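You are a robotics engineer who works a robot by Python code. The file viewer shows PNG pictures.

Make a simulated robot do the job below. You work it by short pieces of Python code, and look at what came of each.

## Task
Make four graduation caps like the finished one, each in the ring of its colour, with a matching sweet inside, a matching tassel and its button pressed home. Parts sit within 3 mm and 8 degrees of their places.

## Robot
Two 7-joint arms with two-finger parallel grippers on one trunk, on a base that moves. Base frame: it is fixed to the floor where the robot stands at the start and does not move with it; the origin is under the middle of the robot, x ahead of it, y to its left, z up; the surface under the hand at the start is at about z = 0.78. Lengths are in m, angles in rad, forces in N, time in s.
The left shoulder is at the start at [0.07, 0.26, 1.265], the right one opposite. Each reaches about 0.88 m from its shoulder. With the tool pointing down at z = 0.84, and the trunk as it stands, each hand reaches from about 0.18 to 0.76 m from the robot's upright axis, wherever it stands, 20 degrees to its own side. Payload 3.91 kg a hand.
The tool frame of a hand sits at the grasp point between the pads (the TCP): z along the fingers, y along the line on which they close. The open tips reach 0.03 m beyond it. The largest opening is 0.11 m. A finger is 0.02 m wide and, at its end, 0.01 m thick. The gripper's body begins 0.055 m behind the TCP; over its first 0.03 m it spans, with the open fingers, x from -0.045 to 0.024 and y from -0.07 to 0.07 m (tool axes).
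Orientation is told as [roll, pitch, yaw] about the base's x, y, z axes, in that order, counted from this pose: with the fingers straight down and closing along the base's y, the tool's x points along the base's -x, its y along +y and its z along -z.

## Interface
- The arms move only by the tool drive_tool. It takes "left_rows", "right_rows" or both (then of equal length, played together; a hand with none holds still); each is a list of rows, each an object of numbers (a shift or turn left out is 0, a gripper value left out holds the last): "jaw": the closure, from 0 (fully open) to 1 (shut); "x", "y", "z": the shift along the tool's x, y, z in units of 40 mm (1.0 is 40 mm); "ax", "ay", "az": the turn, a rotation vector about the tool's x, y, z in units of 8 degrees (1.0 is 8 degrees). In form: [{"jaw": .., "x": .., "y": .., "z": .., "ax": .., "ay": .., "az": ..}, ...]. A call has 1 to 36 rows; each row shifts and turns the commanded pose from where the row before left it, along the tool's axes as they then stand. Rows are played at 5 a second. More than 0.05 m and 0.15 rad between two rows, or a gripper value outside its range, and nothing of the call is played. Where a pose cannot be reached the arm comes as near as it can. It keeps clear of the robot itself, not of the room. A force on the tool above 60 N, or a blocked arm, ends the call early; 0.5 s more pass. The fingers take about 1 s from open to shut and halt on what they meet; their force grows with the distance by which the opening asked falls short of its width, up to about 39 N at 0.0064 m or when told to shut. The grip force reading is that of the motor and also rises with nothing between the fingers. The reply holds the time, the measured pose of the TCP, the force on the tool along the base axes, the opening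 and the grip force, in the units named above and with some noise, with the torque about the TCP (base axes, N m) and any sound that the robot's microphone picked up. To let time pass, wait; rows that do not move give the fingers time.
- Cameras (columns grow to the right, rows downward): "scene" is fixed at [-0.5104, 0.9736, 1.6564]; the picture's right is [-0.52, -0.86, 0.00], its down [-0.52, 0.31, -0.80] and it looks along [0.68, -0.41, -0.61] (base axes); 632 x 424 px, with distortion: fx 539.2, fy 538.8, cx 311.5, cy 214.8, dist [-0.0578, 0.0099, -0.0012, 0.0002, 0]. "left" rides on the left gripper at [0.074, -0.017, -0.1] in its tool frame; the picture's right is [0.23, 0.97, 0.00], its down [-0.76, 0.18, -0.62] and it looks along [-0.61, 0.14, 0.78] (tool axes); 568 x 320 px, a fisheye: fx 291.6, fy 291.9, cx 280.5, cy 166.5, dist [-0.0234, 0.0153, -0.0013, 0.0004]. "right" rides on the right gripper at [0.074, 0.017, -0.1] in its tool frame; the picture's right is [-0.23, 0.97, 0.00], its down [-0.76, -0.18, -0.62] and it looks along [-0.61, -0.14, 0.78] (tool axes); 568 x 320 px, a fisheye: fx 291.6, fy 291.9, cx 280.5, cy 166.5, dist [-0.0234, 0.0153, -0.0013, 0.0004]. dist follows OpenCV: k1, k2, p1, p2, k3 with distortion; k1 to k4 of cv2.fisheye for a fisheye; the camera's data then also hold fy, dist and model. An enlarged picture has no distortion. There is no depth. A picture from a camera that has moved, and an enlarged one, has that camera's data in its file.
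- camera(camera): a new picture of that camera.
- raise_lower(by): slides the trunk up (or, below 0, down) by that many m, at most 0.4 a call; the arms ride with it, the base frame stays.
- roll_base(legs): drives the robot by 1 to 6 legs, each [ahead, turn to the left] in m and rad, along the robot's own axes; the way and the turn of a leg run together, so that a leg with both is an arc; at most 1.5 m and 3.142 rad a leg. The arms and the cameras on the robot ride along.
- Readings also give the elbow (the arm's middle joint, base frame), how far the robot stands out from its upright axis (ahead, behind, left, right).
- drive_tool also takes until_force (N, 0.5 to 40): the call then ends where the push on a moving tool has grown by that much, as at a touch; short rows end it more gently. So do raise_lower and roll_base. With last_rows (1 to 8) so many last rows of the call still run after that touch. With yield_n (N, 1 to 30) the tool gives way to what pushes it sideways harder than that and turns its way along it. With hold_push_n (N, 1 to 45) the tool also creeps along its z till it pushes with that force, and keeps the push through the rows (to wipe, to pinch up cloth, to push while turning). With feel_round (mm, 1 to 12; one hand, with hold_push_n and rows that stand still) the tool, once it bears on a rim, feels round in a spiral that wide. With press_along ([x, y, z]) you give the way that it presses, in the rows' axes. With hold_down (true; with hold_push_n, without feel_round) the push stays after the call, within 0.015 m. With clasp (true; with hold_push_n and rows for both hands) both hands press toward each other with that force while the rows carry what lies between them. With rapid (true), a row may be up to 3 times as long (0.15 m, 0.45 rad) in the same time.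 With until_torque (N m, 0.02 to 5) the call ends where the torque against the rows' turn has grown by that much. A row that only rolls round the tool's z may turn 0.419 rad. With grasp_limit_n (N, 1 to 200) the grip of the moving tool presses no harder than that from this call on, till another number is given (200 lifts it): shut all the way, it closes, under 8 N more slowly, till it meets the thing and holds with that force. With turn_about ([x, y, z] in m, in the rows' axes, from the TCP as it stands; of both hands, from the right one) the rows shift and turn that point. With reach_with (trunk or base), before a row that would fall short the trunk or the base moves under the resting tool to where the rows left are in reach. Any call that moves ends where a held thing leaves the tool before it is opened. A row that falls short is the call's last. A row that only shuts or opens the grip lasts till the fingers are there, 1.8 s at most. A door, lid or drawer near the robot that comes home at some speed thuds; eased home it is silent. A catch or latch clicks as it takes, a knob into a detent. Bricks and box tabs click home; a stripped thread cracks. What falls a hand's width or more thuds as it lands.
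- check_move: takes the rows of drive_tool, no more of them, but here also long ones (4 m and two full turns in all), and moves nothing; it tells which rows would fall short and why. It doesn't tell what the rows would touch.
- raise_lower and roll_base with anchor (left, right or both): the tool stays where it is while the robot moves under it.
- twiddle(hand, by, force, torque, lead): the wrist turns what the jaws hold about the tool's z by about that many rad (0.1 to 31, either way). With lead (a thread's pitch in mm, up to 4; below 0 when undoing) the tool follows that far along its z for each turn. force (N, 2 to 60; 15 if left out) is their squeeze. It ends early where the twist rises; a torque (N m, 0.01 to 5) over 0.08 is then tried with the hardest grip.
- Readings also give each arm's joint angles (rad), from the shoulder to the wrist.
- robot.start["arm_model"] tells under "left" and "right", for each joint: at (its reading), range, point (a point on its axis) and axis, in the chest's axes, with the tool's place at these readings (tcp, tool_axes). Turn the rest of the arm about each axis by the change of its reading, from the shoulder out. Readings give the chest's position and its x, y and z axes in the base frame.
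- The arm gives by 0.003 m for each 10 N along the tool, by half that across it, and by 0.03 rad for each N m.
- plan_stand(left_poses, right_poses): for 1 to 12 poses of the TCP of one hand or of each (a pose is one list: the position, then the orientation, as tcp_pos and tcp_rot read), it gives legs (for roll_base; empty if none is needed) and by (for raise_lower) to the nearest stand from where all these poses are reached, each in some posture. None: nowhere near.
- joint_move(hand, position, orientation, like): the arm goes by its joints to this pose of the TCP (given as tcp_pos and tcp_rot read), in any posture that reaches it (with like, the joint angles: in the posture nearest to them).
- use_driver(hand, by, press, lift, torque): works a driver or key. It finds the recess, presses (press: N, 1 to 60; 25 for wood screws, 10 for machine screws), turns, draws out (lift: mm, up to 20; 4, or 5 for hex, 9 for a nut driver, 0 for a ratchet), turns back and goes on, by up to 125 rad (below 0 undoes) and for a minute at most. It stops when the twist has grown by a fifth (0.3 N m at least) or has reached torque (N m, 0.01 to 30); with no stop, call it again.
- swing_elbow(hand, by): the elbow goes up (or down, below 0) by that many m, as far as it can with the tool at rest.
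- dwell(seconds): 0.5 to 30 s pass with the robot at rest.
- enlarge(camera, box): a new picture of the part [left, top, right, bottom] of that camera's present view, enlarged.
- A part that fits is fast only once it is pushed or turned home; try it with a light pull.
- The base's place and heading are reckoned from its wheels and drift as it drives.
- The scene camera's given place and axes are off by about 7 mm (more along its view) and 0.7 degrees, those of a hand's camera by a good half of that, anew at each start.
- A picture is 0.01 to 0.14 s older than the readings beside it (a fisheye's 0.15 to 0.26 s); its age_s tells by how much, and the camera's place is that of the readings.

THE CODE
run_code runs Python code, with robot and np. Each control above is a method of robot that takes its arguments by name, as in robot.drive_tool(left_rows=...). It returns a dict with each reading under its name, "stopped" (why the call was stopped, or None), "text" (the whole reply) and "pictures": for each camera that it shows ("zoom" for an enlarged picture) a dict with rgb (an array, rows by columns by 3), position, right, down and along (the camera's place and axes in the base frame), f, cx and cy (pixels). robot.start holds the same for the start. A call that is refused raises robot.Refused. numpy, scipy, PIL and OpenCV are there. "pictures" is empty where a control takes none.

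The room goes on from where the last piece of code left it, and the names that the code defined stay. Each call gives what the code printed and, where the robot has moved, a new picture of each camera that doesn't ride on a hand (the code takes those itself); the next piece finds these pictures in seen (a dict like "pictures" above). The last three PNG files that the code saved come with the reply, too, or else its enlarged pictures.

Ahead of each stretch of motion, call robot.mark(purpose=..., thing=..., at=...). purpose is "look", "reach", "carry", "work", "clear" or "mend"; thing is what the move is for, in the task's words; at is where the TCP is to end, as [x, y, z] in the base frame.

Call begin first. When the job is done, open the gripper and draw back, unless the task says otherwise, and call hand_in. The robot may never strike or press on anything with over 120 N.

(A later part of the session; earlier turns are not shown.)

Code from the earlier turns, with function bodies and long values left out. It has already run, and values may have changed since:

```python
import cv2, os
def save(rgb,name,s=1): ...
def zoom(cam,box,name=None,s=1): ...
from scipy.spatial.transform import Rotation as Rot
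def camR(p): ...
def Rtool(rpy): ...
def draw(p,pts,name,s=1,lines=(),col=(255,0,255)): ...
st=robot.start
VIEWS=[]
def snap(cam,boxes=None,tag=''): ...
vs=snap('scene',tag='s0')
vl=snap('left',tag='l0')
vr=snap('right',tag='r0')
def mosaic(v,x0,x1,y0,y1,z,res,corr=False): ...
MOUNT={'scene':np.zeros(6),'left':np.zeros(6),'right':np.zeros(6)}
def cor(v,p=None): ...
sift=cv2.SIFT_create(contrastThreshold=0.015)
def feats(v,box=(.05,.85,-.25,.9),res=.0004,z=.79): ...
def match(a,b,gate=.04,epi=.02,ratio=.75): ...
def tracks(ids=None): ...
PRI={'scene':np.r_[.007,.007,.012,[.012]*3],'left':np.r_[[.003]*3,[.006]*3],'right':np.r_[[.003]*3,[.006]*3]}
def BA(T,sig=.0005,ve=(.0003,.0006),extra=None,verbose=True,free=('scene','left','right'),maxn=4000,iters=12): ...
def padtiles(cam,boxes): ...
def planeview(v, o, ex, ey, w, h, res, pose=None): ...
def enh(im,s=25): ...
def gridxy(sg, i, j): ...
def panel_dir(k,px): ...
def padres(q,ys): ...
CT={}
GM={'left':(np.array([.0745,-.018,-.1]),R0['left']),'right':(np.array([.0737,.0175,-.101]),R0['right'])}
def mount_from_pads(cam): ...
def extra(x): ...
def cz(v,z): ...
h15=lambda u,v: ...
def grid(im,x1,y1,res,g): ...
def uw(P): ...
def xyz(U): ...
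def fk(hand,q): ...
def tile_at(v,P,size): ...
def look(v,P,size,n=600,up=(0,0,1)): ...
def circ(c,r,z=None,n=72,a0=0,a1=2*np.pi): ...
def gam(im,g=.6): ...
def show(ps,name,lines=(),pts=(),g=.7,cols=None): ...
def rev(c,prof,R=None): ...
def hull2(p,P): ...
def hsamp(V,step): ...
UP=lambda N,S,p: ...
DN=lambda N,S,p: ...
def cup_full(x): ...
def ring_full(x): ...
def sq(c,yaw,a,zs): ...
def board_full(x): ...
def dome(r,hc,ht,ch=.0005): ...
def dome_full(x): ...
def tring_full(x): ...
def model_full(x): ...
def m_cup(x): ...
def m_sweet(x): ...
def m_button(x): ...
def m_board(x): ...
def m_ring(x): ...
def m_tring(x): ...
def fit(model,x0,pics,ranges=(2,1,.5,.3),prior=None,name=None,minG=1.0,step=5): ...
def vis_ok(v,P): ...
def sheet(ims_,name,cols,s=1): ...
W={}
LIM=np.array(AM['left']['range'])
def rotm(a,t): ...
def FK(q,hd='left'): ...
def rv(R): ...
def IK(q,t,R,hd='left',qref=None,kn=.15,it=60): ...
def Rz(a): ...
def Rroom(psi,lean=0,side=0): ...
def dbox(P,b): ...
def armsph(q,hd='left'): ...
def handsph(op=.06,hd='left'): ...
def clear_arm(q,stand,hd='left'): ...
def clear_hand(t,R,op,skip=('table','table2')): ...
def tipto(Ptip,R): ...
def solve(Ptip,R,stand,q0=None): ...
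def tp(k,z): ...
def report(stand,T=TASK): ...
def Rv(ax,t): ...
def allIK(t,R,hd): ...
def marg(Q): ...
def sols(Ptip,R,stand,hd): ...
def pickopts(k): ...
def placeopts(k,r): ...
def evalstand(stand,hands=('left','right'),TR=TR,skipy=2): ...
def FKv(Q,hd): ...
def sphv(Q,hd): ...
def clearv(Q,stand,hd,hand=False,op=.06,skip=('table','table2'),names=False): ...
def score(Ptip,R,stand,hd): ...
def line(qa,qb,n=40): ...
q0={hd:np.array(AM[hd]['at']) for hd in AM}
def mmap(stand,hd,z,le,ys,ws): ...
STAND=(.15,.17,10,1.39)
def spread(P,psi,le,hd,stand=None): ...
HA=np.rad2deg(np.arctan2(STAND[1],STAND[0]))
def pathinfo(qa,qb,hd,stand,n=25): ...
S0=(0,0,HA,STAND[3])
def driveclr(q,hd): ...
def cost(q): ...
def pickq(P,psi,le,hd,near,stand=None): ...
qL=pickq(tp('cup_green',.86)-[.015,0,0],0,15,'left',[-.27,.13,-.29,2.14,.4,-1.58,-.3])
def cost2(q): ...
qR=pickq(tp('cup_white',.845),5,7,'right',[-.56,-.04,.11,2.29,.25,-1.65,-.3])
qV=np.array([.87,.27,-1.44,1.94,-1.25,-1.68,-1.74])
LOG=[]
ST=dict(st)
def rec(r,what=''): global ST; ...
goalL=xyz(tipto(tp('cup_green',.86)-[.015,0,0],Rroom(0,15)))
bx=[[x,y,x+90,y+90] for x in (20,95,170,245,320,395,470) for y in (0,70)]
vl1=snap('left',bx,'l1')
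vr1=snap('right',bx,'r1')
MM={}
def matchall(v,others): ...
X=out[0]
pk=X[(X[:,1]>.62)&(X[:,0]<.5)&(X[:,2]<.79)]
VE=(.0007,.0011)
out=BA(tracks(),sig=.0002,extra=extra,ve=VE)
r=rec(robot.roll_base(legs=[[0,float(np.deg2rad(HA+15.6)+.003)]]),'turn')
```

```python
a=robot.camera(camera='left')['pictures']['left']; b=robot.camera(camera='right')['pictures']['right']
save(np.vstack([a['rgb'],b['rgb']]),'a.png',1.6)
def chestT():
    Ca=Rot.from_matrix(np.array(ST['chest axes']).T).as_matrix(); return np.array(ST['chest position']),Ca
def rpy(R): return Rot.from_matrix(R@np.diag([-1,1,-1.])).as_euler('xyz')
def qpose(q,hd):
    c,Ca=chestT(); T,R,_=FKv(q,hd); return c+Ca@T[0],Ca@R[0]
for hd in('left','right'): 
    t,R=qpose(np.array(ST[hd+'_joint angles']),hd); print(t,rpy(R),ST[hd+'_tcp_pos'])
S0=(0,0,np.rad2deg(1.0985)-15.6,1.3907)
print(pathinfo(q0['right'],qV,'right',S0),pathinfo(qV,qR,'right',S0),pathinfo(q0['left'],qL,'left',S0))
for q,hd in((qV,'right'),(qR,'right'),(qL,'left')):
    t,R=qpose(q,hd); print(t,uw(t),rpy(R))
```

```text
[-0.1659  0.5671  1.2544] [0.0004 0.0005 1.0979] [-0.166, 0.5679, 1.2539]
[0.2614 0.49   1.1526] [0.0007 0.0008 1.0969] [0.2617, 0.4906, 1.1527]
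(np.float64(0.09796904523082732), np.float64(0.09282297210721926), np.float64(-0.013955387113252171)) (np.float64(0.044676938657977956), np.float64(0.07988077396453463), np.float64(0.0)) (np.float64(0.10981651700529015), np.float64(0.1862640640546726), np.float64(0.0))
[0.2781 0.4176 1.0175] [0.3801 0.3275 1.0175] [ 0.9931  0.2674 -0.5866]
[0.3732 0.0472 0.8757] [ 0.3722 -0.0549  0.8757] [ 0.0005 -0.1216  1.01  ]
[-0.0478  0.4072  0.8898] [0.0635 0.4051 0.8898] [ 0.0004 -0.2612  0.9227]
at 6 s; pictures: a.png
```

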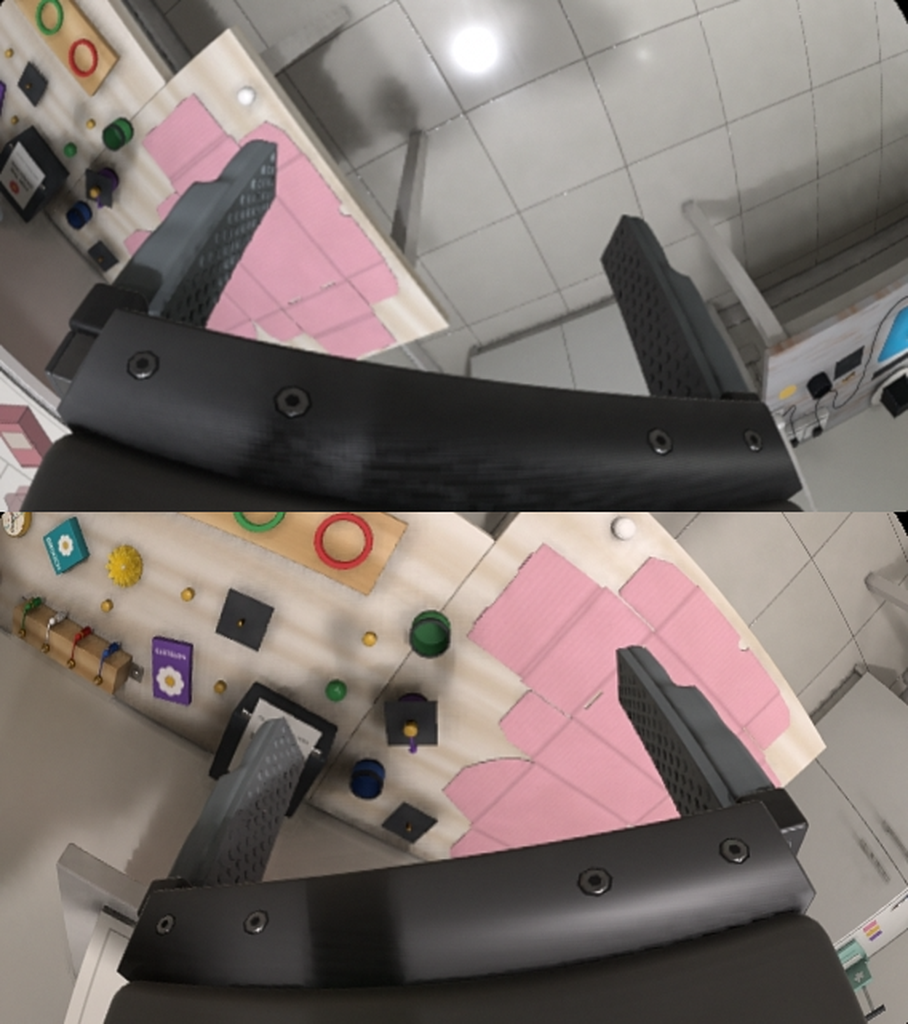

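```python
va=dict(cam='left',raw=a,tiles=[]); zl=zoom('left',[150,0,240,70]); ca=cor(va,zl)
Ls=[[xyz([u,w,0]) for u,w in ((.26,.495),(.30,.495),(.30,.535),(.26,.535),(.26,.495))]]
Ls.append([xyz([STAND[0]+.284*np.cos(t),STAND[1]+.284*np.sin(t),0]) for t in np.linspace(0,2.5,40)])
ca['rgb']=gam(ca['rgb']); draw(ca,[],'a.png',1.3,Ls)
def jm(hd,q):
    t,R=qpose(q,hd); r=rec(robot.joint_move(hand=hd,position=t.tolist(),orientation=rpy(R).tolist(),like=list(map(float,q))),'jm')
    print(r['stopped'],r['time'],r[hd+'_joint angles'],np.array(r[hd+'_tcp_pos'])-t,r['chest position']); return r
robot.mark(purpose='reach',thing='white cup of a graduation cap',at=xyz(tipto(tp('cup_white',.845),Rroom(5,7))).round(3).tolist())
r=jm('right',qV); print(r['text'])
```

```text
None 8.7 [0.871, 0.271, -1.44, 1.944, -1.258, -1.679, -1.73] [-0.0001 -0.0016 -0.0002] [-0.0004, 0.0005, 1.3893]
time: 8.7
left_tcp_pos: [-0.1666, 0.5682, 1.2536]
left_tcp_rot: [-0.001, 0.001, 1.099]
left_wrist_force: [-0.1, 0.5, -0.3]
left_torque: [-0.04, -0.01, 0.0]
left_opening: 0.1098
left_gripper_force: 0.0
left_joint angles: [-0.635, 2.239, 0.672, 2.1, -1.223, 0.405, 2.588]
left_elbow: [-0.3743, 0.4615, 1.5766]
right_tcp_pos: [0.278, 0.416, 1.0173]
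right_tcp_rot: [0.994, 0.27, -0.584]
right_wrist_force: [0.4, -0.1, -0.7]
right_torque: [-0.03, -0.01, 0.01]
right_opening: 0.1101
right_gripper_force: 0.1
right_joint angles: [0.871, 0.271, -1.44, 1.944, -1.258, -1.679, -1.73]
right_elbow: [0.4601, 0.1653, 1.1533]
trunk travel left (down, up): [-0.901, 0.039]
robot x, y, heading: [-0.0017, -0.0016, 1.1]
stands out: [0.559, 0.284, 0.628, 0.391]
chest position: [-0.0004, 0.0005, 1.3893]
chest axes: [[0.4565, 0.8897, 0.0], [-0.8897, 0.4565, -0.0002], [-0.0001, 0.0001, 1.0]]
at 9 s; pictures: scene, a.png
```

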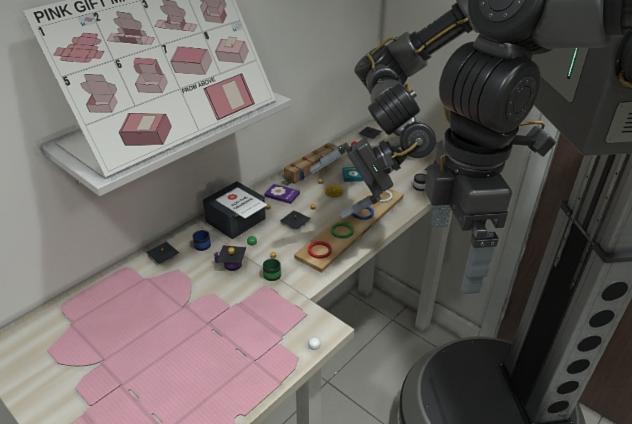

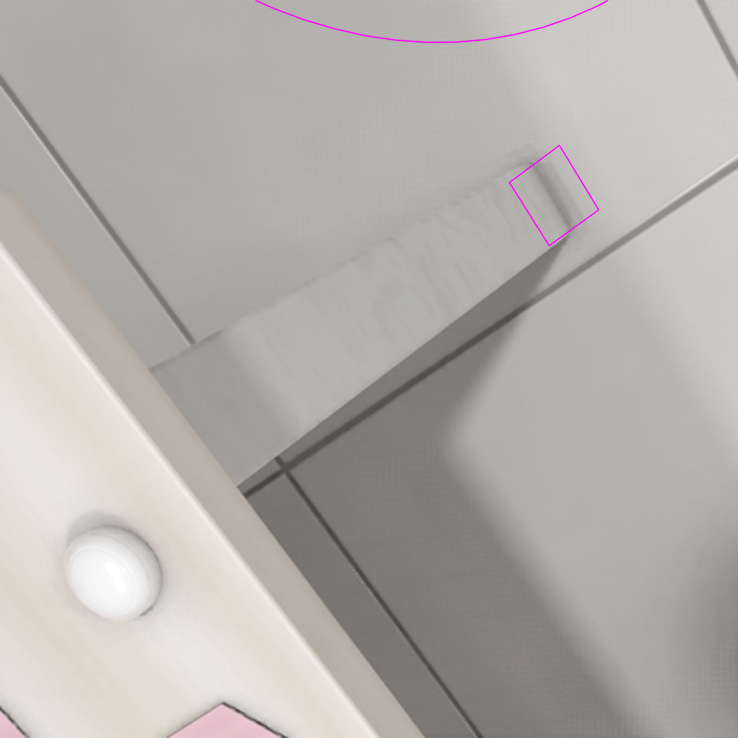

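```python
r=jm('right',qR)
robot.mark(purpose='reach',thing='green cup of a graduation cap',at=goalL.round(3).tolist())
r=jm('left',qL); print(r['text'])
```

```text
Traceback (most recent call last):
  File "code48", line 2, in <module>
    r=jm('right',qR)
  File "code47", line 7, in jm
    t,R=qpose(q,hd); r=rec(robot.joint_move(hand=hd,position=t.tolist(),orientation=rpy(R).tolist(),like=list(map(float,q))),'jm')
                           ~~~~~~~~~~~~~~~~^^^^^^^^^^^^^^^^^^^^^^^^^^^^^^^^^^^^^^^^^^^^^^^^^^^^^^^^^^^^^^^^^^^^^^^^^^^^^^^^^
Refused: it found no way there; nothing moved
at 9 s; pictures: scene
```

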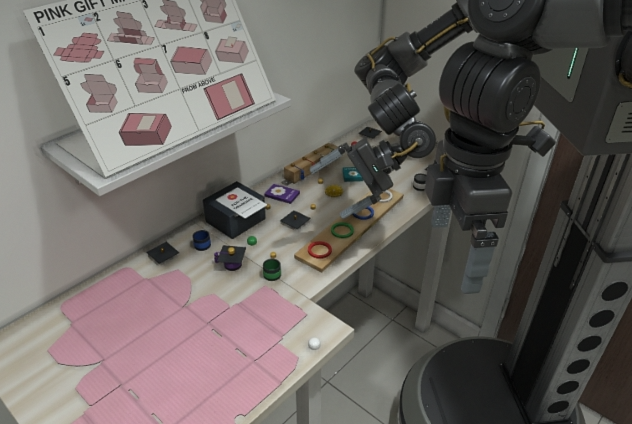

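```python
def mkrows(t0,R0_,poses,jaws=None):
    rows=[]; t,R=np.array(t0,float),np.array(R0_)
    for i,(t1,R1) in enumerate(poses):
        d=R.T@(t1-t)/.04; a=Rot.from_matrix(R.T@R1).as_rotvec()/np.deg2rad(8)
        row=dict(x=float(d[0]),y=float(d[1]),z=float(d[2]),ax=float(a[0]),ay=float(a[1]),az=float(a[2]))
        if jaws is not None and jaws[i] is not None: row['jaw']=float(np.clip(jaws[i],0,1))
        rows.append(row); t,R=np.array(t1,float),R1
    return rows
def cur(hd): return np.array(ST[hd+'_tcp_pos']),Rtool(ST[hd+'_tcp_rot'])
def probe(hd,qs):
    t,R=cur(hd); return robot.check_move(**{hd+'_rows':mkrows(t,R,[qpose(q,hd) for q in qs])})['text']
qc=np.array(ST['right_joint angles'])
print(probe('right',line(qc,qR,13)[1:]))
print(probe('right',[qR]))
print(probe('left',[qL]))
L=line(qc,qR,13); T,R,P=FKv(L,'right'); d=clearv(L,S0,'right',True,.11,(),True)
for i in range(13): print(L[i].round(2),(T[i]@Rz(S0[2]).T+[0,0,S0[3]]).round(3),sorted((round(float(d[k][i]),3),k) for k in d)[:2])
```

```text
every row is in reach
right hand would fall short: row 1 (row 1: joint 3, 5 at its end (1 is at the shoulder); short by 0.26 m and 1.222 rad; another posture of the arm reaches the last pose; with reach_with the robot looks for a place from which the rows are in reach)
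left hand would fall short: row 1 (row 1: joint 1, 2 at its end (1 is at the shoulder); short by 0.178 m and 0.14 rad; another posture of the arm reaches the last pose; with reach_with the robot looks for a place from which the rows are in reach)
[ 0.87  0.27 -1.44  1.94 -1.26 -1.68 -1.73] [0.379 0.328 1.019] [(0.127, 'self'), (0.137, 'h_self')]
[ 0.75  0.23 -1.3   1.97 -1.13 -1.67 -1.62] [0.343 0.333 1.018] [(0.122, 'h_self'), (0.127, 'self')]
[ 0.63  0.2  -1.16  2.   -1.   -1.66 -1.52] [0.317 0.335 1.022] [(0.113, 'h_self'), (0.123, 'self')]
[ 0.51  0.16 -1.02  2.03 -0.88 -1.65 -1.41] [0.303 0.335 1.025] [(0.109, 'self'), (0.111, 'h_self')]
[ 0.4   0.13 -0.89  2.05 -0.75 -1.65 -1.31] [0.3   0.33  1.027] [(0.098, 'self'), (0.115, 'h_self')]
[ 0.28  0.09 -0.75  2.08 -0.62 -1.64 -1.2 ] [0.306 0.32  1.023] [(0.091, 'self'), (0.121, 'h_self')]
[ 0.16  0.05 -0.61  2.11 -0.49 -1.63 -1.1 ] [0.32  0.301 1.012] [(0.086, 'self'), (0.127, 'h_self')]
[ 0.04  0.02 -0.47  2.14 -0.36 -1.62 -0.99] [0.338 0.273 0.995] [(0.08, 'self'), (0.129, 'h_self')]
[-0.08 -0.02 -0.33  2.16 -0.24 -1.61 -0.88] [0.357 0.232 0.971] [(0.074, 'self'), (0.126, 'h_self')]
[-0.2  -0.06 -0.19  2.19 -0.11 -1.6  -0.78] [0.373 0.179 0.944] [(0.066, 'self'), (0.124, 'h_self')]
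[-0.32 -0.09 -0.06  2.22  0.02 -1.6  -0.67] [0.382 0.113 0.915] [(0.058, 'self'), (0.104, 'h_table')]
[-0.44 -0.13  0.08  2.25  0.15 -1.59 -0.57] [0.382 0.034 0.891] [(0.049, 'self'), (0.085, 'h_table')]
[-0.56 -0.16  0.22  2.28  0.27 -1.58 -0.46] [ 0.372 -0.054  0.876] [(0.045, 'self'), (0.07, 'h_table')]
at 9 s; pictures: scene
```

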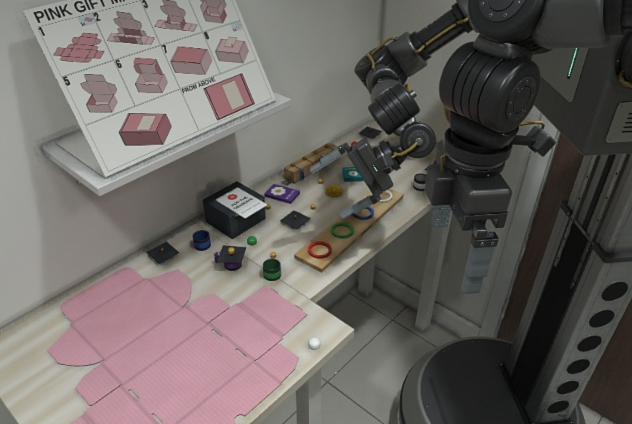

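```python
from scipy.spatial.transform import Slerp
def retime(poses,vmax=.04,wmax=.13,acc=.34,slow=None):
    # poses: dense list; returns poses at 5 Hz with ease in / out. slow: per-sample speed factor
    T=np.array([p[0] for p in poses]); Rs=Rot.from_matrix(np.array([p[1] for p in poses]))
    ds=np.maximum(np.linalg.norm(np.diff(T,axis=0),axis=1)/vmax,(Rs[:-1].inv()*Rs[1:]).magnitude()/wmax)+1e-9
    v=np.ones(len(T)) if slow is None else np.array(slow,float).copy(); v[0]=v[-1]=0.08
    for i in range(1,len(v)): v[i]=min(v[i],np.sqrt(v[i-1]**2+2*acc*ds[i-1]))
    for i in range(len(v)-2,-1,-1): v[i]=min(v[i],np.sqrt(v[i+1]**2+2*acc*ds[i]))
    tt=np.r_[0,np.cumsum(ds*2/(v[1:]+v[:-1]))]; n=max(1,int(np.ceil(tt[-1]-.05))); s=np.interp(np.linspace(0,tt[-1],n+1)[1:],tt,np.arange(len(T)))
    Rr=Slerp(np.arange(len(T)),Rs)(s).as_matrix()
    retime.s=s/(len(T)-1)
    return [(np.array([np.interp(a,np.arange(len(T)),T[:,k]) for k in range(3)]),R) for a,R in zip(s,Rr)]
def drive(hd,rows,what='',**kw):
    qa=np.array(ST[hd+'_joint angles']); ca=ST['chest position']
    r=rec(robot.drive_tool(**{hd+'_rows':rows},**kw),what); LOG[-1].update(hd=hd,rows=rows,qa=qa,ca=ca)
    print(what,'n',len(rows),'t',r['time'],'stop',r['stopped'],'q',r[hd+'_joint angles'],'F',r[hd+'_wrist_force'],'op',r[hd+'_opening'],r[hd+'_gripper_force'],'chest z',r['chest position'][2],{k:v for k,v in r.items() if k not in KEYS and k!='pictures'})
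    return r
KEYS=set(st.keys())
dense=[qpose(q,'right') for q in line(qc,qR,61)]
P1=retime(dense[:41]); t,R=qpose(qV,'right'); rows=mkrows(*dense[0],P1)
print(robot.check_move(right_rows=rows)['text'])
r=drive('right',rows,'tuck'); print(line(qc,qR,61)[40].round(3)); print(np.array(r['right_tcp_pos'])-P1[-1][0],rv(Rtool(r['right_tcp_rot'])@P1[-1][1].T))
```

```text
every row is in reach
tuck n 27 t 14.6 stop None q [-0.047, 0.061, -0.447, 2.162, -0.068, -1.609, -0.915] F [-0.7, -0.2, 0.4] op 0.1101 0.1 chest z 1.3902 {"right joints allow a turn about the tool's z of": [4.189, -2.094]}
[-0.08  -0.019 -0.333  2.165 -0.237 -1.612 -0.883]
[ 0.0012 -0.0002  0.0018] [-0.0013 -0.008   0.0008]
at 15 s; pictures: scene
```

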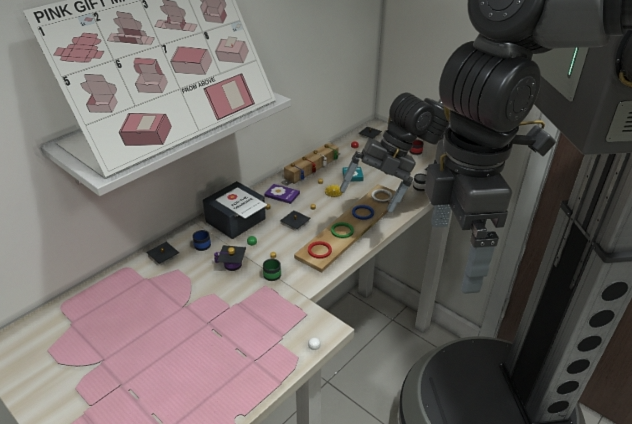

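```python
def simq(q,poses,hd,c=None,Ca=None,Wj=None,kn=0,sub=2,gfun=None):
    if c is None: c,Ca=chestT()
    q=np.array(q,float); out=[];errs=[]; Wi=np.ones(7) if Wj is None else 1/np.array(Wj,float)
    for t,R in poses:
        t=Ca.T@(t-c); R=Ca.T@R
        for k in range(6):
            tt,RR,P,A=FK(q,hd); e=np.r_[t-tt,.3*rv(R@RR.T)]; J=np.vstack([np.cross(A,tt-P).T,.3*A.T]); w=Wi.copy()
            for _ in range(3):
                Ji=(w[:,None]*J.T)@np.linalg.inv(J@(w[:,None]*J.T)+1e-5*np.eye(6)); dq=Ji@e*(.5 if k==0 else 1)
                if kn and k<2: dq=dq+kn*(np.eye(7)-Ji@J)@(w*gfun(q))
                hit=(q+dq<LIM[:,0])|(q+dq>LIM[:,1])
                if not (hit&(w>1e-4)).any(): break
                w[hit]=1e-6
            m=np.abs(dq).max(); q=np.clip(q+dq*min(1,.3/max(m,1e-9)),LIM[:,0],LIM[:,1])
        tt,RR,P,A=FK(q,hd); out.append(q.copy()); errs.append(np.linalg.norm(np.r_[t-tt,.3*rv(R@RR.T)]))
    return np.array(out),np.array(errs)
print(ST['right_joint angles'])
print(simq(qc,P1,'right')[0][-1].round(3))
mid=LIM.mean(1); hw=(LIM[:,1]-LIM[:,0])/2
for kn in (.003,.01,.03): print(kn,simq(qc,P1,'right',kn=kn,gfun=lambda q:mid-q)[0][-1].round(3))
for kn in (.003,.01,.03): print(kn,simq(qc,P1,'right',kn=kn,gfun=lambda q:q0['right']-q)[0][-1].round(3))
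for kn in (.003,.01,.03): print(kn,simq(qc,P1,'right',kn=kn,gfun=lambda q:qc-q)[0][-1].round(3))
print(r['text'])
```

```text
[-0.047, 0.061, -0.447, 2.162, -0.068, -1.609, -0.915]
[-0.063  0.029 -0.406  2.163 -0.122 -1.608 -0.91 ]
0.003 [-0.063  0.03  -0.407  2.163 -0.12  -1.608 -0.91 ]
0.01 [-0.062  0.032 -0.41   2.163 -0.115 -1.608 -0.912]
0.03 [-0.06   0.037 -0.418  2.163 -0.101 -1.608 -0.917]
0.003 [-0.03   0.097 -0.516  2.163  0.077 -1.608 -0.977]
0.01 [ 0.059  0.207 -0.729  2.16   0.444 -1.614 -1.101]
0.03 [ 0.258  0.326 -1.082  2.146  0.991 -1.638 -1.274]
0.003 [-0.063  0.028 -0.405  2.163 -0.125 -1.609 -0.909]
0.01 [-0.064  0.026 -0.401  2.163 -0.131 -1.609 -0.906]
0.03 [-0.066  0.022 -0.394  2.163 -0.144 -1.609 -0.902]
time: 14.6
left_tcp_pos: [-0.1663, 0.5681, 1.2539]
left_tcp_rot: [-0.001, 0.001, 1.099]
left_wrist_force: [-0.1, -0.5, -0.7]
left_torque: [-0.01, 0.01, 0.01]
left_opening: 0.1098
left_gripper_force: 0.0
left_joint angles: [-0.639, 2.238, 0.672, 2.101, -1.22, 0.401, 2.59]
left_elbow: [-0.3736, 0.4623, 1.5769]
right_tcp_pos: [0.2829, 0.3196, 0.9716]
right_tcp_rot: [-0.431, -0.229, 2.588]
right_wrist_force: [-0.7, -0.2, 0.4]
right_torque: [-0.01, 0.03, 0.01]
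right_opening: 0.1101
right_gripper_force: 0.1
right_joint angles: [-0.047, 0.061, -0.447, 2.162, -0.068, -1.609, -0.915]
right_elbow: [0.2778, -0.0514, 1.0101]
right joints allow a turn about the tool's z of: [4.189, -2.094]
trunk travel left (down, up): [-0.901, 0.039]
robot x, y, heading: [-0.0017, -0.0016, 1.1]
stands out: [0.486, 0.284, 0.628, 0.341]
chest position: [0.0011, 0.0001, 1.3902]
chest axes: [[0.4565, 0.8897, 0.0], [-0.8897, 0.4565, 0.0001], [0.0001, -0.0001, 1.0]]
at 15 s; pictures: none, as the robot has not moved
```

```python
qn=np.array(ST['right_joint angles'])
P2=retime(dense[40:]); Q,e=simq(qn,P2,'right'); print(Q[-1].round(2),e.max(),clearv(Q,S0,'right',True,.11,()).min(),driveclr(Q[-1],'right'))
rows=mkrows(*dense[40],P2); ck=robot.check_move(right_rows=rows)['text']; print(ck)
if ck.startswith('every') and driveclr(Q[-1],'right')>.03:
    r=drive('right',rows,'tuck'); print(np.array(r['right_tcp_pos'])-P2[-1][0],rv(Rtool(r['right_tcp_rot'])@P2[-1][1].T))
    print(driveclr(np.array(ST['right_joint angles']),'right'))
    robot.mark(purpose='reach',thing='green cup of a graduation cap',at=goalL.round(3).tolist())
    r=jm('left',qL); print(r['text'])
```

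```text
[-0.57 -0.06  0.09  2.27  0.46 -1.58 -0.47] 5.376732044938014e-13 0.05778640614793812 0.060083292819923584
every row is in reach
tuck n 15 t 18.1 stop None q [-0.576, -0.021, 0.059, 2.278, 0.473, -1.585, -0.449] F [-0.1, 0.6, 0.1] op 0.1101 0.1 chest z 1.39 {"right joints allow a turn about the tool's z of": [3.491, -2.443]}
[ 0.0006 -0.0013  0.0021] [-0.0039 -0.0021  0.0021]
0.05129889350415878
None 24.4 [-0.271, 0.129, -0.286, 2.14, 0.415, -1.588, -0.274] [ 0.0004 -0.0005 -0.0004] [-0.0004, 0.0008, 1.3907]
time: 24.4
left_tcp_pos: [-0.0465, 0.4071, 0.8887]
left_tcp_rot: [0.001, -0.261, 0.924]
left_wrist_force: [-0.7, 0.2, -0.4]
left_torque: [0.0, 0.0, -0.02]
left_opening: 0.1098
left_gripper_force: 0.0
left_joint angles: [-0.271, 0.129, -0.286, 2.14, 0.415, -1.588, -0.274]
left_elbow: [-0.269, 0.1357, 1.021]
right_tcp_pos: [0.373, 0.0463, 0.8764]
right_tcp_rot: [-0.007, -0.116, 1.014]
right_wrist_force: [0.0, 0.3, -0.2]
right_torque: [0.01, 0.0, -0.03]
right_opening: 0.1101
right_gripper_force: 0.0
right_joint angles: [-0.576, -0.017, 0.056, 2.279, 0.473, -1.585, -0.445]
right_elbow: [0.1757, -0.2128, 1.0543]
trunk travel left (down, up): [-0.901, 0.039]
robot x, y, heading: [-0.0017, -0.0016, 1.1]
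stands out: [0.372, 0.284, 0.362, 0.381]
chest position: [-0.0004, 0.0008, 1.3907]
chest axes: [[0.4565, 0.8897, 0.0], [-0.8897, 0.4565, -0.0001], [0.0, 0.0001, 1.0]]
at 24 s; pictures: scene
```

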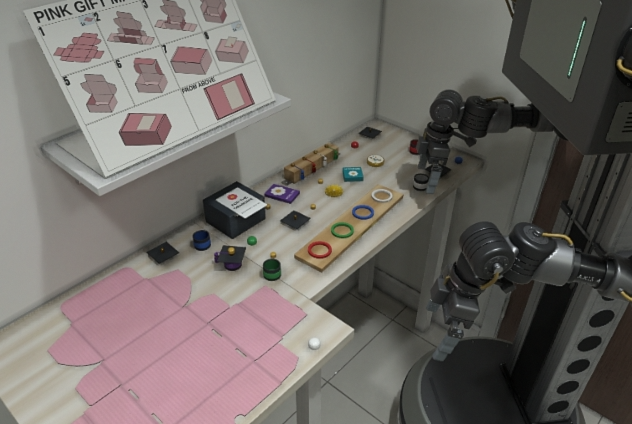

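```python
r=rec(robot.roll_base(legs=[[.228,0],[0,-float(np.deg2rad(47.4-10))]]),'drive'); print(r['text'])
print(uw(r['chest position']),np.rad2deg(r['robot x, y, heading'][2])-15.6)
```

```text
time: 27.9
left_tcp_pos: [0.3119, 0.5542, 0.8898]
left_tcp_rot: [0.003, -0.26, 0.273]
left_wrist_force: [-0.3, -0.3, -0.1]
left_torque: [0.03, -0.03, -0.04]
left_opening: 0.1098
left_gripper_force: 0.0
left_joint angles: [-0.267, 0.131, -0.288, 2.14, 0.414, -1.588, -0.272]
left_elbow: [-0.0306, 0.4732, 1.0193]
right_tcp_pos: [0.4283, 0.0144, 0.8767]
right_tcp_rot: [-0.007, -0.118, 0.359]
right_wrist_force: [0.0, 0.2, 0.8]
right_torque: [-0.03, -0.01, 0.0]
right_opening: 0.1101
right_gripper_force: 0.0
right_joint angles: [-0.576, -0.012, 0.052, 2.278, 0.468, -1.585, -0.424]
right_elbow: [0.1168, -0.076, 1.0578]
trunk travel left (down, up): [-0.9, 0.04]
robot x, y, heading: [0.1008, 0.2005, 0.448]
stands out: [0.372, 0.284, 0.363, 0.381]
chest position: [0.1019, 0.2007, 1.3894]
chest axes: [[0.9009, 0.434, 0.0001], [-0.434, 0.9009, -0.0001], [-0.0001, 0.0, 1.0]]
[0.1521 0.1659 1.3894] 10.06850922186088
at 28 s; pictures: scene
```

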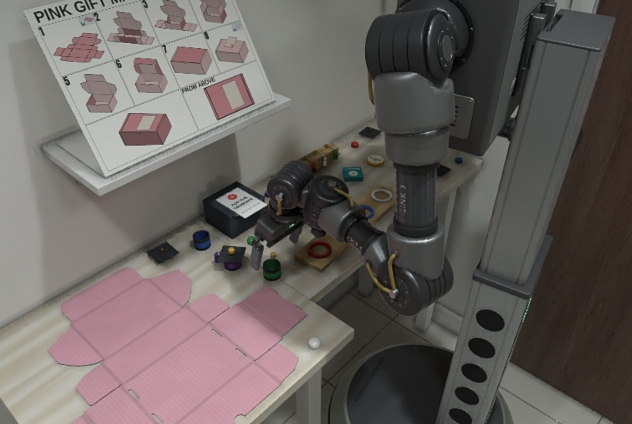

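```python
BASEC=np.zeros(6); PIV=np.array([.4,.3,.8])
def corpose(raw,d,e=None,b=None):
    R=Rot.from_matrix(camR(raw)).as_matrix(); o=np.array(raw['position'],float)
    o=o+R@d[:3]; R=R@Rot.from_rotvec(d[3:]).as_matrix()
    if b is not None:
        Rb=Rot.from_rotvec(b[3:]).as_matrix(); o=Rb@(o-PIV)+PIV+b[:3]; R=Rb@R
    if e is not None:
        o=o+e[:3]; R=Rot.from_rotvec(e[3:]).as_matrix()@R
    return o,R
def cor(v,p=None):
    p=dict(p if p is not None else v['raw'])
    o,R=corpose(v['raw'],MOUNT[v['cam']],v.get('e'),BASEC if v.get('ep') else None)
    p.update(position=o,right=R[:,0],down=R[:,1],along=R[:,2]); return p
_snap=snap
def snap(cam,boxes=None,tag=''):
    v=_snap(cam,boxes,tag); v['ep']=int(cam!='scene'); v['st']=ST; return v
def feats(v,box=(.05,.85,-.25,.9),res=.0004,z=.79,ss_=1):
    x0,x1,y0,y1=box; r2=res/ss_
    m=mosaic(v,x0,x1,y0,y1,z,r2,corr=True); g=cv2.cvtColor(m,cv2.COLOR_RGB2GRAY); val=(m.max(2)>0).astype(np.uint8)
    if ss_>1:
        g=cv2.GaussianBlur(g,(0,0),.4*ss_)[::ss_,::ss_].copy(); val=val[::ss_,::ss_].copy()
    mask=cv2.erode(val,np.ones((15,15)))
    kp,de=sift.detectAndCompute(g,mask)
    uv=np.array([k.pt for k in kp])-.25; sz=np.array([k.size for k in kp]); an=np.array([k.angle for k in kp])
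    P=np.c_[x1-uv[:,1]*res,y1-uv[:,0]*res,np.full(len(uv),z)]
    c=cor(v); d=(P-c['position'])@camR(c); d/=np.linalg.norm(d,axis=1,keepdims=True)
    keep=sz*res<.008
    de=np.sqrt(de/de.sum(1,keepdims=True))
    v['f']=dict(d=d[keep],de=de[keep],P=P[keep],sz=sz[keep]*res,an=an[keep])
def BA(T,sig=.0003,ve=(.0007,.0011),extra=None,verbose=True,maxn=3000,iters=10):
    global BASEC
    if len(T)>maxn:
        rs=np.random.RandomState(0); sc=np.array([len(t)+max(a for a,_ in t)*.02 for t in T])+rs.rand(len(T))*3; T=[T[i] for i in np.argsort(-sc)[:maxn]]
    ids=sorted(set(a for t in T for a,_ in t)); ix={a:i for i,a in enumerate(ids)}
    vi=np.array([ix[a] for t in T for a,_ in t]); D=np.array([d for t in T for _,d in t]); ti=np.array([k for k,t in enumerate(T) for _ in t])
    cams=['scene','left','right']; nv=len(ids); nT=len(T)
    x=np.r_[np.concatenate([MOUNT[c] for c in cams]),BASEC,np.concatenate([VIEWS[a].get('e',np.zeros(6)) for a in ids])]
    ps=np.r_[np.concatenate([PRI[c] for c in cams]),[.03,.03,.0003,.0005,.0005,.05],np.concatenate([np.r_[[ve[0]]*3,[ve[1]]*3] if VIEWS[a]['cam']!='scene' else np.full(6,1e-6) for a in ids])]
    ci=[cams.index(VIEWS[a]['cam']) for a in ids]; ep=[VIEWS[a].get('ep',0) for a in ids]
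    w=np.ones(len(vi)); dist=np.full(len(vi),.4); fl=.12
    for it in range(iters):
        pp=[corpose(VIEWS[a]['raw'],x[6*ci[i]:6*ci[i]+6],x[24+6*i:30+6*i],x[18:24] if ep[i] else None) for i,a in enumerate(ids)]
        O,R=np.array([q[0] for q in pp]),np.array([q[1] for q in pp]); d=np.einsum('nij,nj->ni',R[vi],D); o=O[vi]
        M=(np.eye(3)-d[:,:,None]*d[:,None,:])
        for _ in range(2):
            sg=np.hypot(dist*sig,fl*1e-3); W=w/sg**2
            A=np.zeros((nT,3,3));b=np.zeros((nT,3)); np.add.at(A,ti,M*W[:,None,None]); np.add.at(b,ti,np.einsum('nij,nj->ni',M,o)*W[:,None])
            A[:,2,2]+=1/.05**2; b[:,2]+=.79/.05**2
            X=np.linalg.solve(A,b[...,None])[...,0]
            dd=X[ti]-o; dist=np.maximum(np.linalg.norm(dd,axis=1),.05); r=np.einsum('nij,nj->ni',M,dd); ea=np.linalg.norm(r,axis=1)/sg
            s=np.array([max(.7,np.median(ea[vi==i])*1.5,40*.4**it) for i in range(nv)])[vi]; w=1/(1+(ea/(2*s))**2)**2+1e-6
        W=w/sg**2
        A=np.zeros((nT,3,3)); np.add.at(A,ti,M*W[:,None,None]); A[:,2,2]+=1/.05**2
        def skew(q):
            Sk=np.zeros((len(q),3,3)); Sk[:,0,1]=-q[:,2];Sk[:,0,2]=q[:,1];Sk[:,1,0]=q[:,2];Sk[:,1,2]=-q[:,0];Sk[:,2,0]=-q[:,1];Sk[:,2,1]=q[:,0]; return Sk
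        J=np.concatenate([-M,skew(d*dist[:,None])],2)
        U_=np.zeros((nv,6,6)); np.add.at(U_,vi,np.einsum('nki,nkj->nij',J,J)*W[:,None,None])
        g=np.zeros((nv,6)); np.add.at(g,vi,np.einsum('nki,nk->ni',J,r)*W[:,None])
        gp=np.zeros((nT,3)); np.add.at(gp,ti,r*W[:,None]); gp[:,2]+=(X[:,2]-.79)/.05**2
        E=np.zeros((nT,nv,6,3)); E[ti,vi]=np.einsum('nki,nkj->nij',J,M)*W[:,None,None]
        E=E.reshape(nT,nv*6,3); Ai=np.linalg.inv(A); EA=E@Ai
        H=-(EA.transpose(1,0,2).reshape(nv*6,-1)@E.transpose(1,0,2).reshape(nv*6,-1).T)
        for i in range(nv): H[6*i:6*i+6,6*i:6*i+6]+=U_[i]
        gg=g.ravel()-np.einsum('nij,nj->i',EA,gp)
        B=np.zeros((nv*6,len(x)))
        for i in range(nv):
            k=ci[i]; B[6*i:6*i+3,6*k:6*k+3]=R[i]; B[6*i+3:6*i+6,6*k+3:6*k+6]=R[i]; B[6*i:6*i+6,24+6*i:30+6*i]=np.eye(6)
            if ep[i]: B[6*i:6*i+6,18:24]=np.eye(6); B[6*i:6*i+3,21:24]=-skew((O[i]-PIV)[None])[0]
        H2=B.T@H@B+np.diag(1/ps**2); g2=B.T@gg+x/ps**2
        if extra is not None:
            r0_=extra(x[:18]); Je=np.array([(extra(x[:18]+1e-6*np.eye(18)[k])-r0_)/1e-6 for k in range(18)]).T
            H2[:18,:18]+=Je.T@Je; g2[:18]+=Je.T@r0_
        x=x-np.linalg.solve(H2,g2)
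    sd=np.sqrt(np.diag(np.linalg.inv(H2)))
    for k,c in enumerate(cams):
        MOUNT[c]=x[6*k:6*k+6].copy()
        if verbose: print(c,(MOUNT[c]*1e3).round(2),'+-',(sd[6*k:6*k+6]*1e3).round(2))
    BASEC=x[18:24].copy()
    for i,a in enumerate(ids): VIEWS[a]['e']=x[24+6*i:30+6*i].copy(); VIEWS[a]['n']=int(((vi==i)&(ea<2)).sum())
    if verbose: print('base',(BASEC*1e3).round(2),(sd[18:24]*1e3).round(2),'tracks',nT,'median',np.median(ea).round(2),'inl',np.mean(ea<2).round(2))
    return X,T,ea,ti,vi,ids
BXA=[[x,y,x+110,y+110] for x in (10,100,190,280,370,455) for y in (0,95)]
vl2=snap('left',BXA,'l2'); vr2=snap('right',BXA,'r2')
save(np.vstack([vl2['raw']['rgb'],vr2['raw']['rgb']]),'a.png',1.6)
feats(vl2,(.15,.7,.2,.9),ss_=2); feats(vr2,(.3,.85,-.25,.4),ss_=2)
for v in (vl2,vr2):
    for o in VIEWS[:5]:
        m=match(o,v,.06,.02)
        if len(m)>=5: MM[o['id'],v['id']]=m
print({k:len(m) for k,m in MM.items() if k[1]>4})
out=BA(tracks(),extra=extra,iters=14)
for v in VIEWS: print(v['tag'],(v['e']*1e3).round(2),v['n'])
```

```text
{(0, 5): 93, (1, 5): 73, (2, 5): 30, (3, 5): 73, (4, 5): 19, (0, 6): 21, (1, 6): 21, (2, 6): 31, (3, 6): 17, (4, 6): 24}
scene [-0.41 -2.62 -0.4   2.16 10.12  9.43] +- [1.47 1.74 2.44 1.15 0.96 1.12]
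left [ 1.26 -1.86  7.69  6.04 -3.01  1.13] +- [0.8  0.72 0.72 0.85 0.82 0.78]
right [-1.25 -1.28  1.79 -5.26 -5.25 -2.84] +- [0.79 0.73 0.71 0.84 0.83 0.8 ]
base [-5.61  5.35 -0.2  -0.31  0.12  9.08] [0.78 0.77 0.28 0.46 0.47 1.03] tracks 1094 median 0.19 inl 0.96
s0 [ 0. -0.  0.  0. -0. -0.] 576
l0 [ 0.96 -0.13 -0.61 -0.25  0.16 -0.11] 722
r0 [ 0.33  0.45 -0.74 -0.96  0.15  1.02] 303
l1 [-0.76  0.18  0.32  0.65  0.43  0.76] 687
r1 [-0.53 -0.51 -0.22  0.1  -0.09 -1.34] 346
l2 [-0.13  0.56 -0.96 -0.54  0.71  0.73] 131
r2 [ 0.13 -0.56 -0.11 -0.56  0.31 -0.72] 26
at 28 s; pictures: a.png
```

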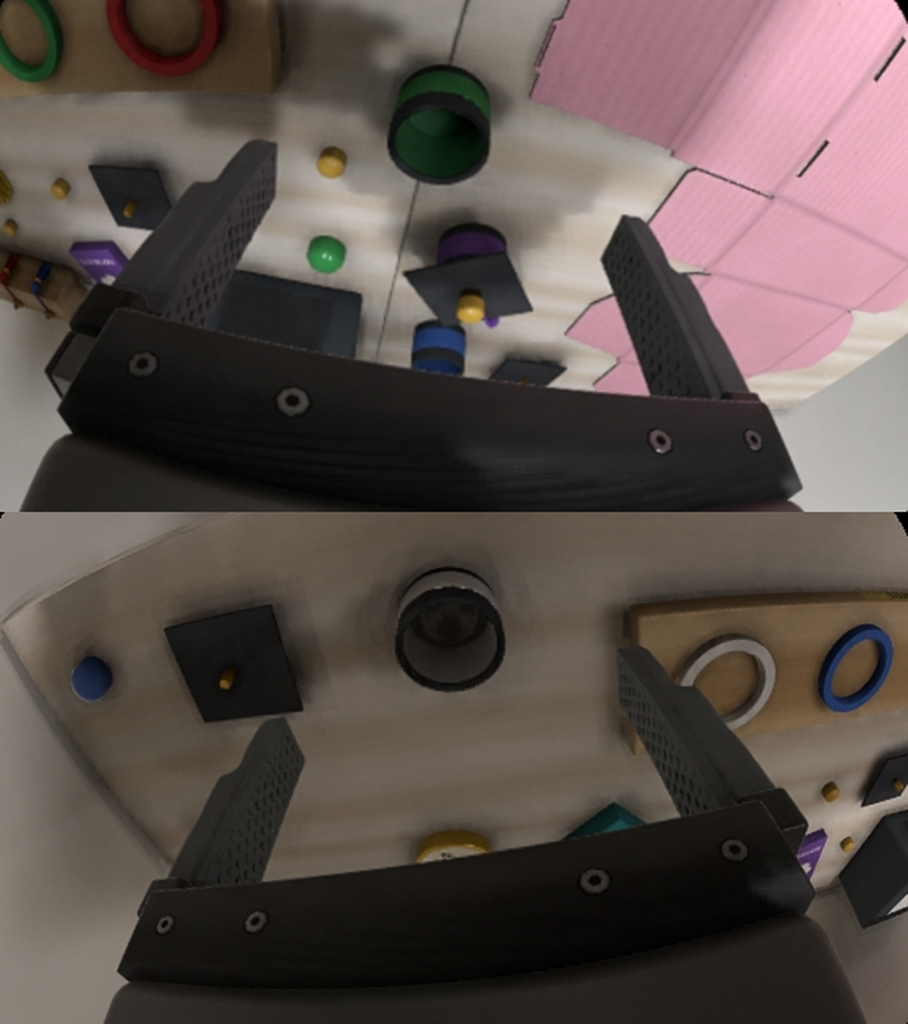

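```python
for hd in('left','right'):
    A=[];Rr=[];Fk=[]
    for d in LOG:
        if 'cam' not in d: continue
        R=Rtool(d[hd+'_tcp_rot']); c=d['cam'][hd]; A.append(R.T@(c['position']-np.array(d[hd+'_tcp_pos']))); Rr.append(R.T@camR(c))
        Ca=Rot.from_matrix(np.array(d['chest axes']).T).as_matrix(); T,Rq,_=FKv(np.array(d[hd+'_joint angles']),hd); Fk.append(np.r_[np.array(d['chest position'])+Ca@T[0]-d[hd+'_tcp_pos'],rv(Ca@Rq[0]@R.T)])
    Rm=Rot.from_matrix(np.array(Rr)); print(hd,np.mean(A,0)*1e3,np.std(A,0)*1e3,Rm.mean().as_matrix().T,((Rm.mean().inv()*Rm).as_rotvec().std(0)*1e3)); print('fk',np.mean(Fk,0)*1e3,np.std(Fk,0)*1e3)
    GM[hd]=(np.mean(A,0),Rm.mean().as_matrix())
MP={c:mount_from_pads(c) for c in CT}; print({k:v*1e3 for k,v in MP.items()})
```

```text
left [  74.5437  -18.9039 -100.0312] [0.3688 0.8753 0.7134] [[ 0.2255  0.9742 -0.0001]
 [-0.7612  0.1762 -0.6241]
 [-0.608   0.1408  0.7813]] [0.5226 0.6139 0.5856]
fk [ 0.0626 -0.3052 -0.0983  0.5608 -0.1101 -1.4219] [0.868  0.4488 0.6745 1.2391 1.3222 1.5665]
right [  73.6472   17.3907 -100.7529] [0.926  0.5499 0.4813] [[-0.2277  0.9737  0.0006]
 [-0.7618 -0.1777 -0.623 ]
 [-0.6065 -0.1423  0.7823]] [1.0885 0.9747 1.1953]
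fk [-0.2878  0.4545 -0.2982  0.1807  0.1662 -0.2856] [0.6676 0.9355 0.7226 1.6712 1.2497 1.1275]
{'left': array([ 1.0006, -0.5445,  6.603 ,  6.3609, -2.2877,  0.8177]), 'right': array([ 0.0741,  0.2785,  0.236 , -5.1347, -3.9162, -1.7275])}
at 28 s; pictures: none, as the robot has not moved
```

```python
def extra(x): return np.r_[(x[6:12]-MP['left'])/np.r_[[.0005]*3,[.0007]*3],(x[12:18]-MP['right'])/np.r_[[.0005]*3,[.0007]*3]]
out=BA(tracks(),extra=extra,iters=10)
def kind(k): return k.split('_')[0] if '_' in k else k[:2]
MOD={'cup':(m_cup,.075),'sw':(m_sweet,.05),'bt':(m_button,.035),'r':(m_ring,.08),'bd':(m_board,.1),'ts':(m_tring,.03)}
def toolof(v):
    c=cor(v); o,R=CT[v['cam']]; Rt=camR(c)@R.T; return c['position']-Rt@o,Rt
def finger_occ(v,op=None):
    t,R=toolof(v); op=v['st'][v['cam']+'_opening'] if op is None else op; O=[]
    for sg in (1,-1):
        O.append(np.array([(x,sg*(op/2+y),z) for x in (-.0102,.0102) for y in (0,.0105) for z in (.0305,-.05)])@R.T+t)
        O.append(np.array([(x,sg*(op/2+y),z) for x in (-.0102,.0102) for y in (0,.0155) for z in (.004,-.05)])@R.T+t)
    O.append(np.array([(x,y,z) for x in (-.045,.024) for y in (-.066,.066) for z in (-.054,-.075)])@R.T+t)
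    return O
for v in (vl,vr,vl1,vr1): v['st']=st
def looko(v,P,sz,n):
    p=look(v,P,sz,n)
    if v['cam']!='scene':
        c=np.array(p['position']); p['occ']=[O for O in finger_occ(v) if ((O-c)@p['along']).min()>.004]
    return p
def seen_ok(v,P):
    if not vis_ok(v,P): return False
    p=looko(v,P,.02,20)
    for O in p.get('occ',()):
        _,eq=hull2(p,O)
        if (eq[:,:2]@[10,10]+eq[:,2]).max()<0: return False
    return True
allims=[]
for k in W:
    m,sz=MOD[kind(k)]; P=W[k][:3]*1e-3+[0,0,{'cup':.017,'sw':.008,'bt':.006}.get(kind(k),0)]
    vv=[v for v in (vs,vl,vr,vl1,vr1,vl2,vr2) if seen_ok(v,P) and (k,v['cam']) not in (('bt2','scene'),)]
    if kind(k) in('ts','bd') or k in('bt2','cup_blue','sw_red','cup_red'): vv=[v for v in vv if not v.get('ep') or k in('bd4','bd2')]
    x,info=fit(m,W[k],[looko(v,P,sz,200) for v in vv],(1.5,1,.5),prior=[10,10,3,10][:len(W[k])],step=4)
    print(k,x.round(1),(x-W[k]).round(1),info,[v['tag'] for v in vv]); W[k]=x; allims.append(fit.ims[-1])
sheet(allims,'a.png',8)
U={k:uw(x[:3])*1e-3 for k,x in W.items()}
```

```text
scene [-0.2  -4.47 -1.14  1.53  9.51  9.39] +- [1.21 1.56 1.98 1.05 0.84 1.01]
left [ 1.43 -0.72  6.87  6.58 -1.91  0.87] +- [0.46 0.43 0.42 0.63 0.61 0.59]
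right [-0.41 -0.29  0.84 -4.95 -4.63 -2.34] +- [0.45 0.43 0.42 0.63 0.62 0.6 ]
base [-5.26  5.48 -0.19 -0.23  0.12  8.89] [0.74 0.73 0.28 0.46 0.47 1.02] tracks 1094 median 0.19 inl 0.96
cup_green [329.5 562.7 777.2] [ 0.4 -0.9  1.8] (417, 0.152, 0.5) ['s0', 'l0', 'l1', 'l2']
cup_blue [517.6 660.5 777.2] [-0.5 -1.2  1.5] (320, 0.101, 0.69) ['s0', 'l0', 'l1']
cup_white [427.8  19.  776.3] [0.4 1.7 1.2] (412, 0.179, 0.43) ['s0', 'l0', 'l1', 'r2']
cup_red [ 589.  -103.3  776.1] [-0.1  2.   0.7] (528, 0.126, 0.57) ['s0', 'l0', 'r0', 'l1', 'r1']
bd1 [534.6 757.9 787.1  12.6] [-0.6 -1.7  1.5  0.1] (336, 0.093, 0.64) ['s0', 'l0', 'l1']
bd2 [476.5 412.3 786.8  20.5] [-0.2 -0.1  1.6  0.1] (724, 0.125, 0.56) ['s0', 'l0', 'r0', 'l1', 'r1', 'l2', 'r2']
bd3 [757.8 -46.6 786.   23.1] [-0.6  1.7  0.4  0.1] (586, 0.155, 0.49) ['s0', 'l0', 'r0', 'l1', 'r1']
bd4 [461.5 -80.4 786.   12.1] [0.6 2.  0.7 0.2] (550, 0.22, 0.35) ['s0', 'l0', 'r0', 'l1', 'r2']
sw_green [462.2 548.6 777.1] [-0.1 -0.7  1.7] (403, 0.194, 0.41) ['s0', 'l0', 'l1', 'r1', 'l2']
sw_red [720.7  43.8 776.2] [-0.7  1.7  0.7] (402, 0.125, 0.58) ['s0', 'l0', 'r0', 'l1', 'r1']
sw_blue [ 471.2 -177.2  776.6] [0.2 2.2 1.2] (457, 0.214, 0.4) ['s0', 'l0', 'r0', 'l1', 'r1', 'r2']
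sw_white [ 98.2 590.1 775.2] [ 0.2 -0.7 -0.2] (139, 0.116, 0.55) ['s0', 'l1']
bt1 [387.7 528.1 776.3] [ 0.2 -0.8  1.8] (295, 0.107, 0.65) ['s0', 'l0', 'l1', 'l2']
bt2 [572.2 444.1 776.1] [-0.6 -0.1  1.4] (294, 0.11, 0.63) ['l0', 'r0', 'l1', 'r1']
bt3 [505.8 338.6 776.3] [-0.3  0.3  1.6] (512, 0.108, 0.63) ['s0', 'l0', 'r0', 'l1', 'r1', 'l2', 'r2']
bt4 [601.3 252.9 776.2] [-0.6  0.8  1.4] (299, 0.09, 0.7) ['s0', 'r0', 'l1', 'r1']
ts_blue [669.9 306.3 816.7] [-1.1  0.6  1.2] (341, 0.096, 0.7) ['s0', 'l0', 'r0', 'l1', 'r1']
ts_red [683.5 258.  816.7] [-1.   0.9  1.2] (347, 0.091, 0.73) ['s0', 'l0', 'r0', 'l1', 'r1']
ts_white [698.2 208.9 815.9] [0.2 0.4 0.3] (179, 0.12, 0.55) ['s0', 'r0', 'r1']
ts_green [711.2 160.9 816.2] [-0.7  1.   0.7] (62, 0.037, 0.87) ['s0']
r_red [329.1 429.6 798.9] [ 1.1 -0.8  1.1] (254, 0.057, 0.79) ['s0', 'l2']
r_green [363.3 339.5 798.8] [ 1.3 -0.2  1.1] (327, 0.194, 0.42) ['s0', 'r1', 'r2']
r_blue [397.2 249.3 798.9] [0.3 0.8 1.8] (587, 0.183, 0.43) ['s0', 'l0', 'r0', 'r1', 'r2']
r_white [430.9 159.1 798.7] [0.1 1.1 1.5] (696, 0.127, 0.55) ['s0', 'l0', 'r0', 'l1', 'r1', 'r2']
at 28 s; pictures: a.png
```

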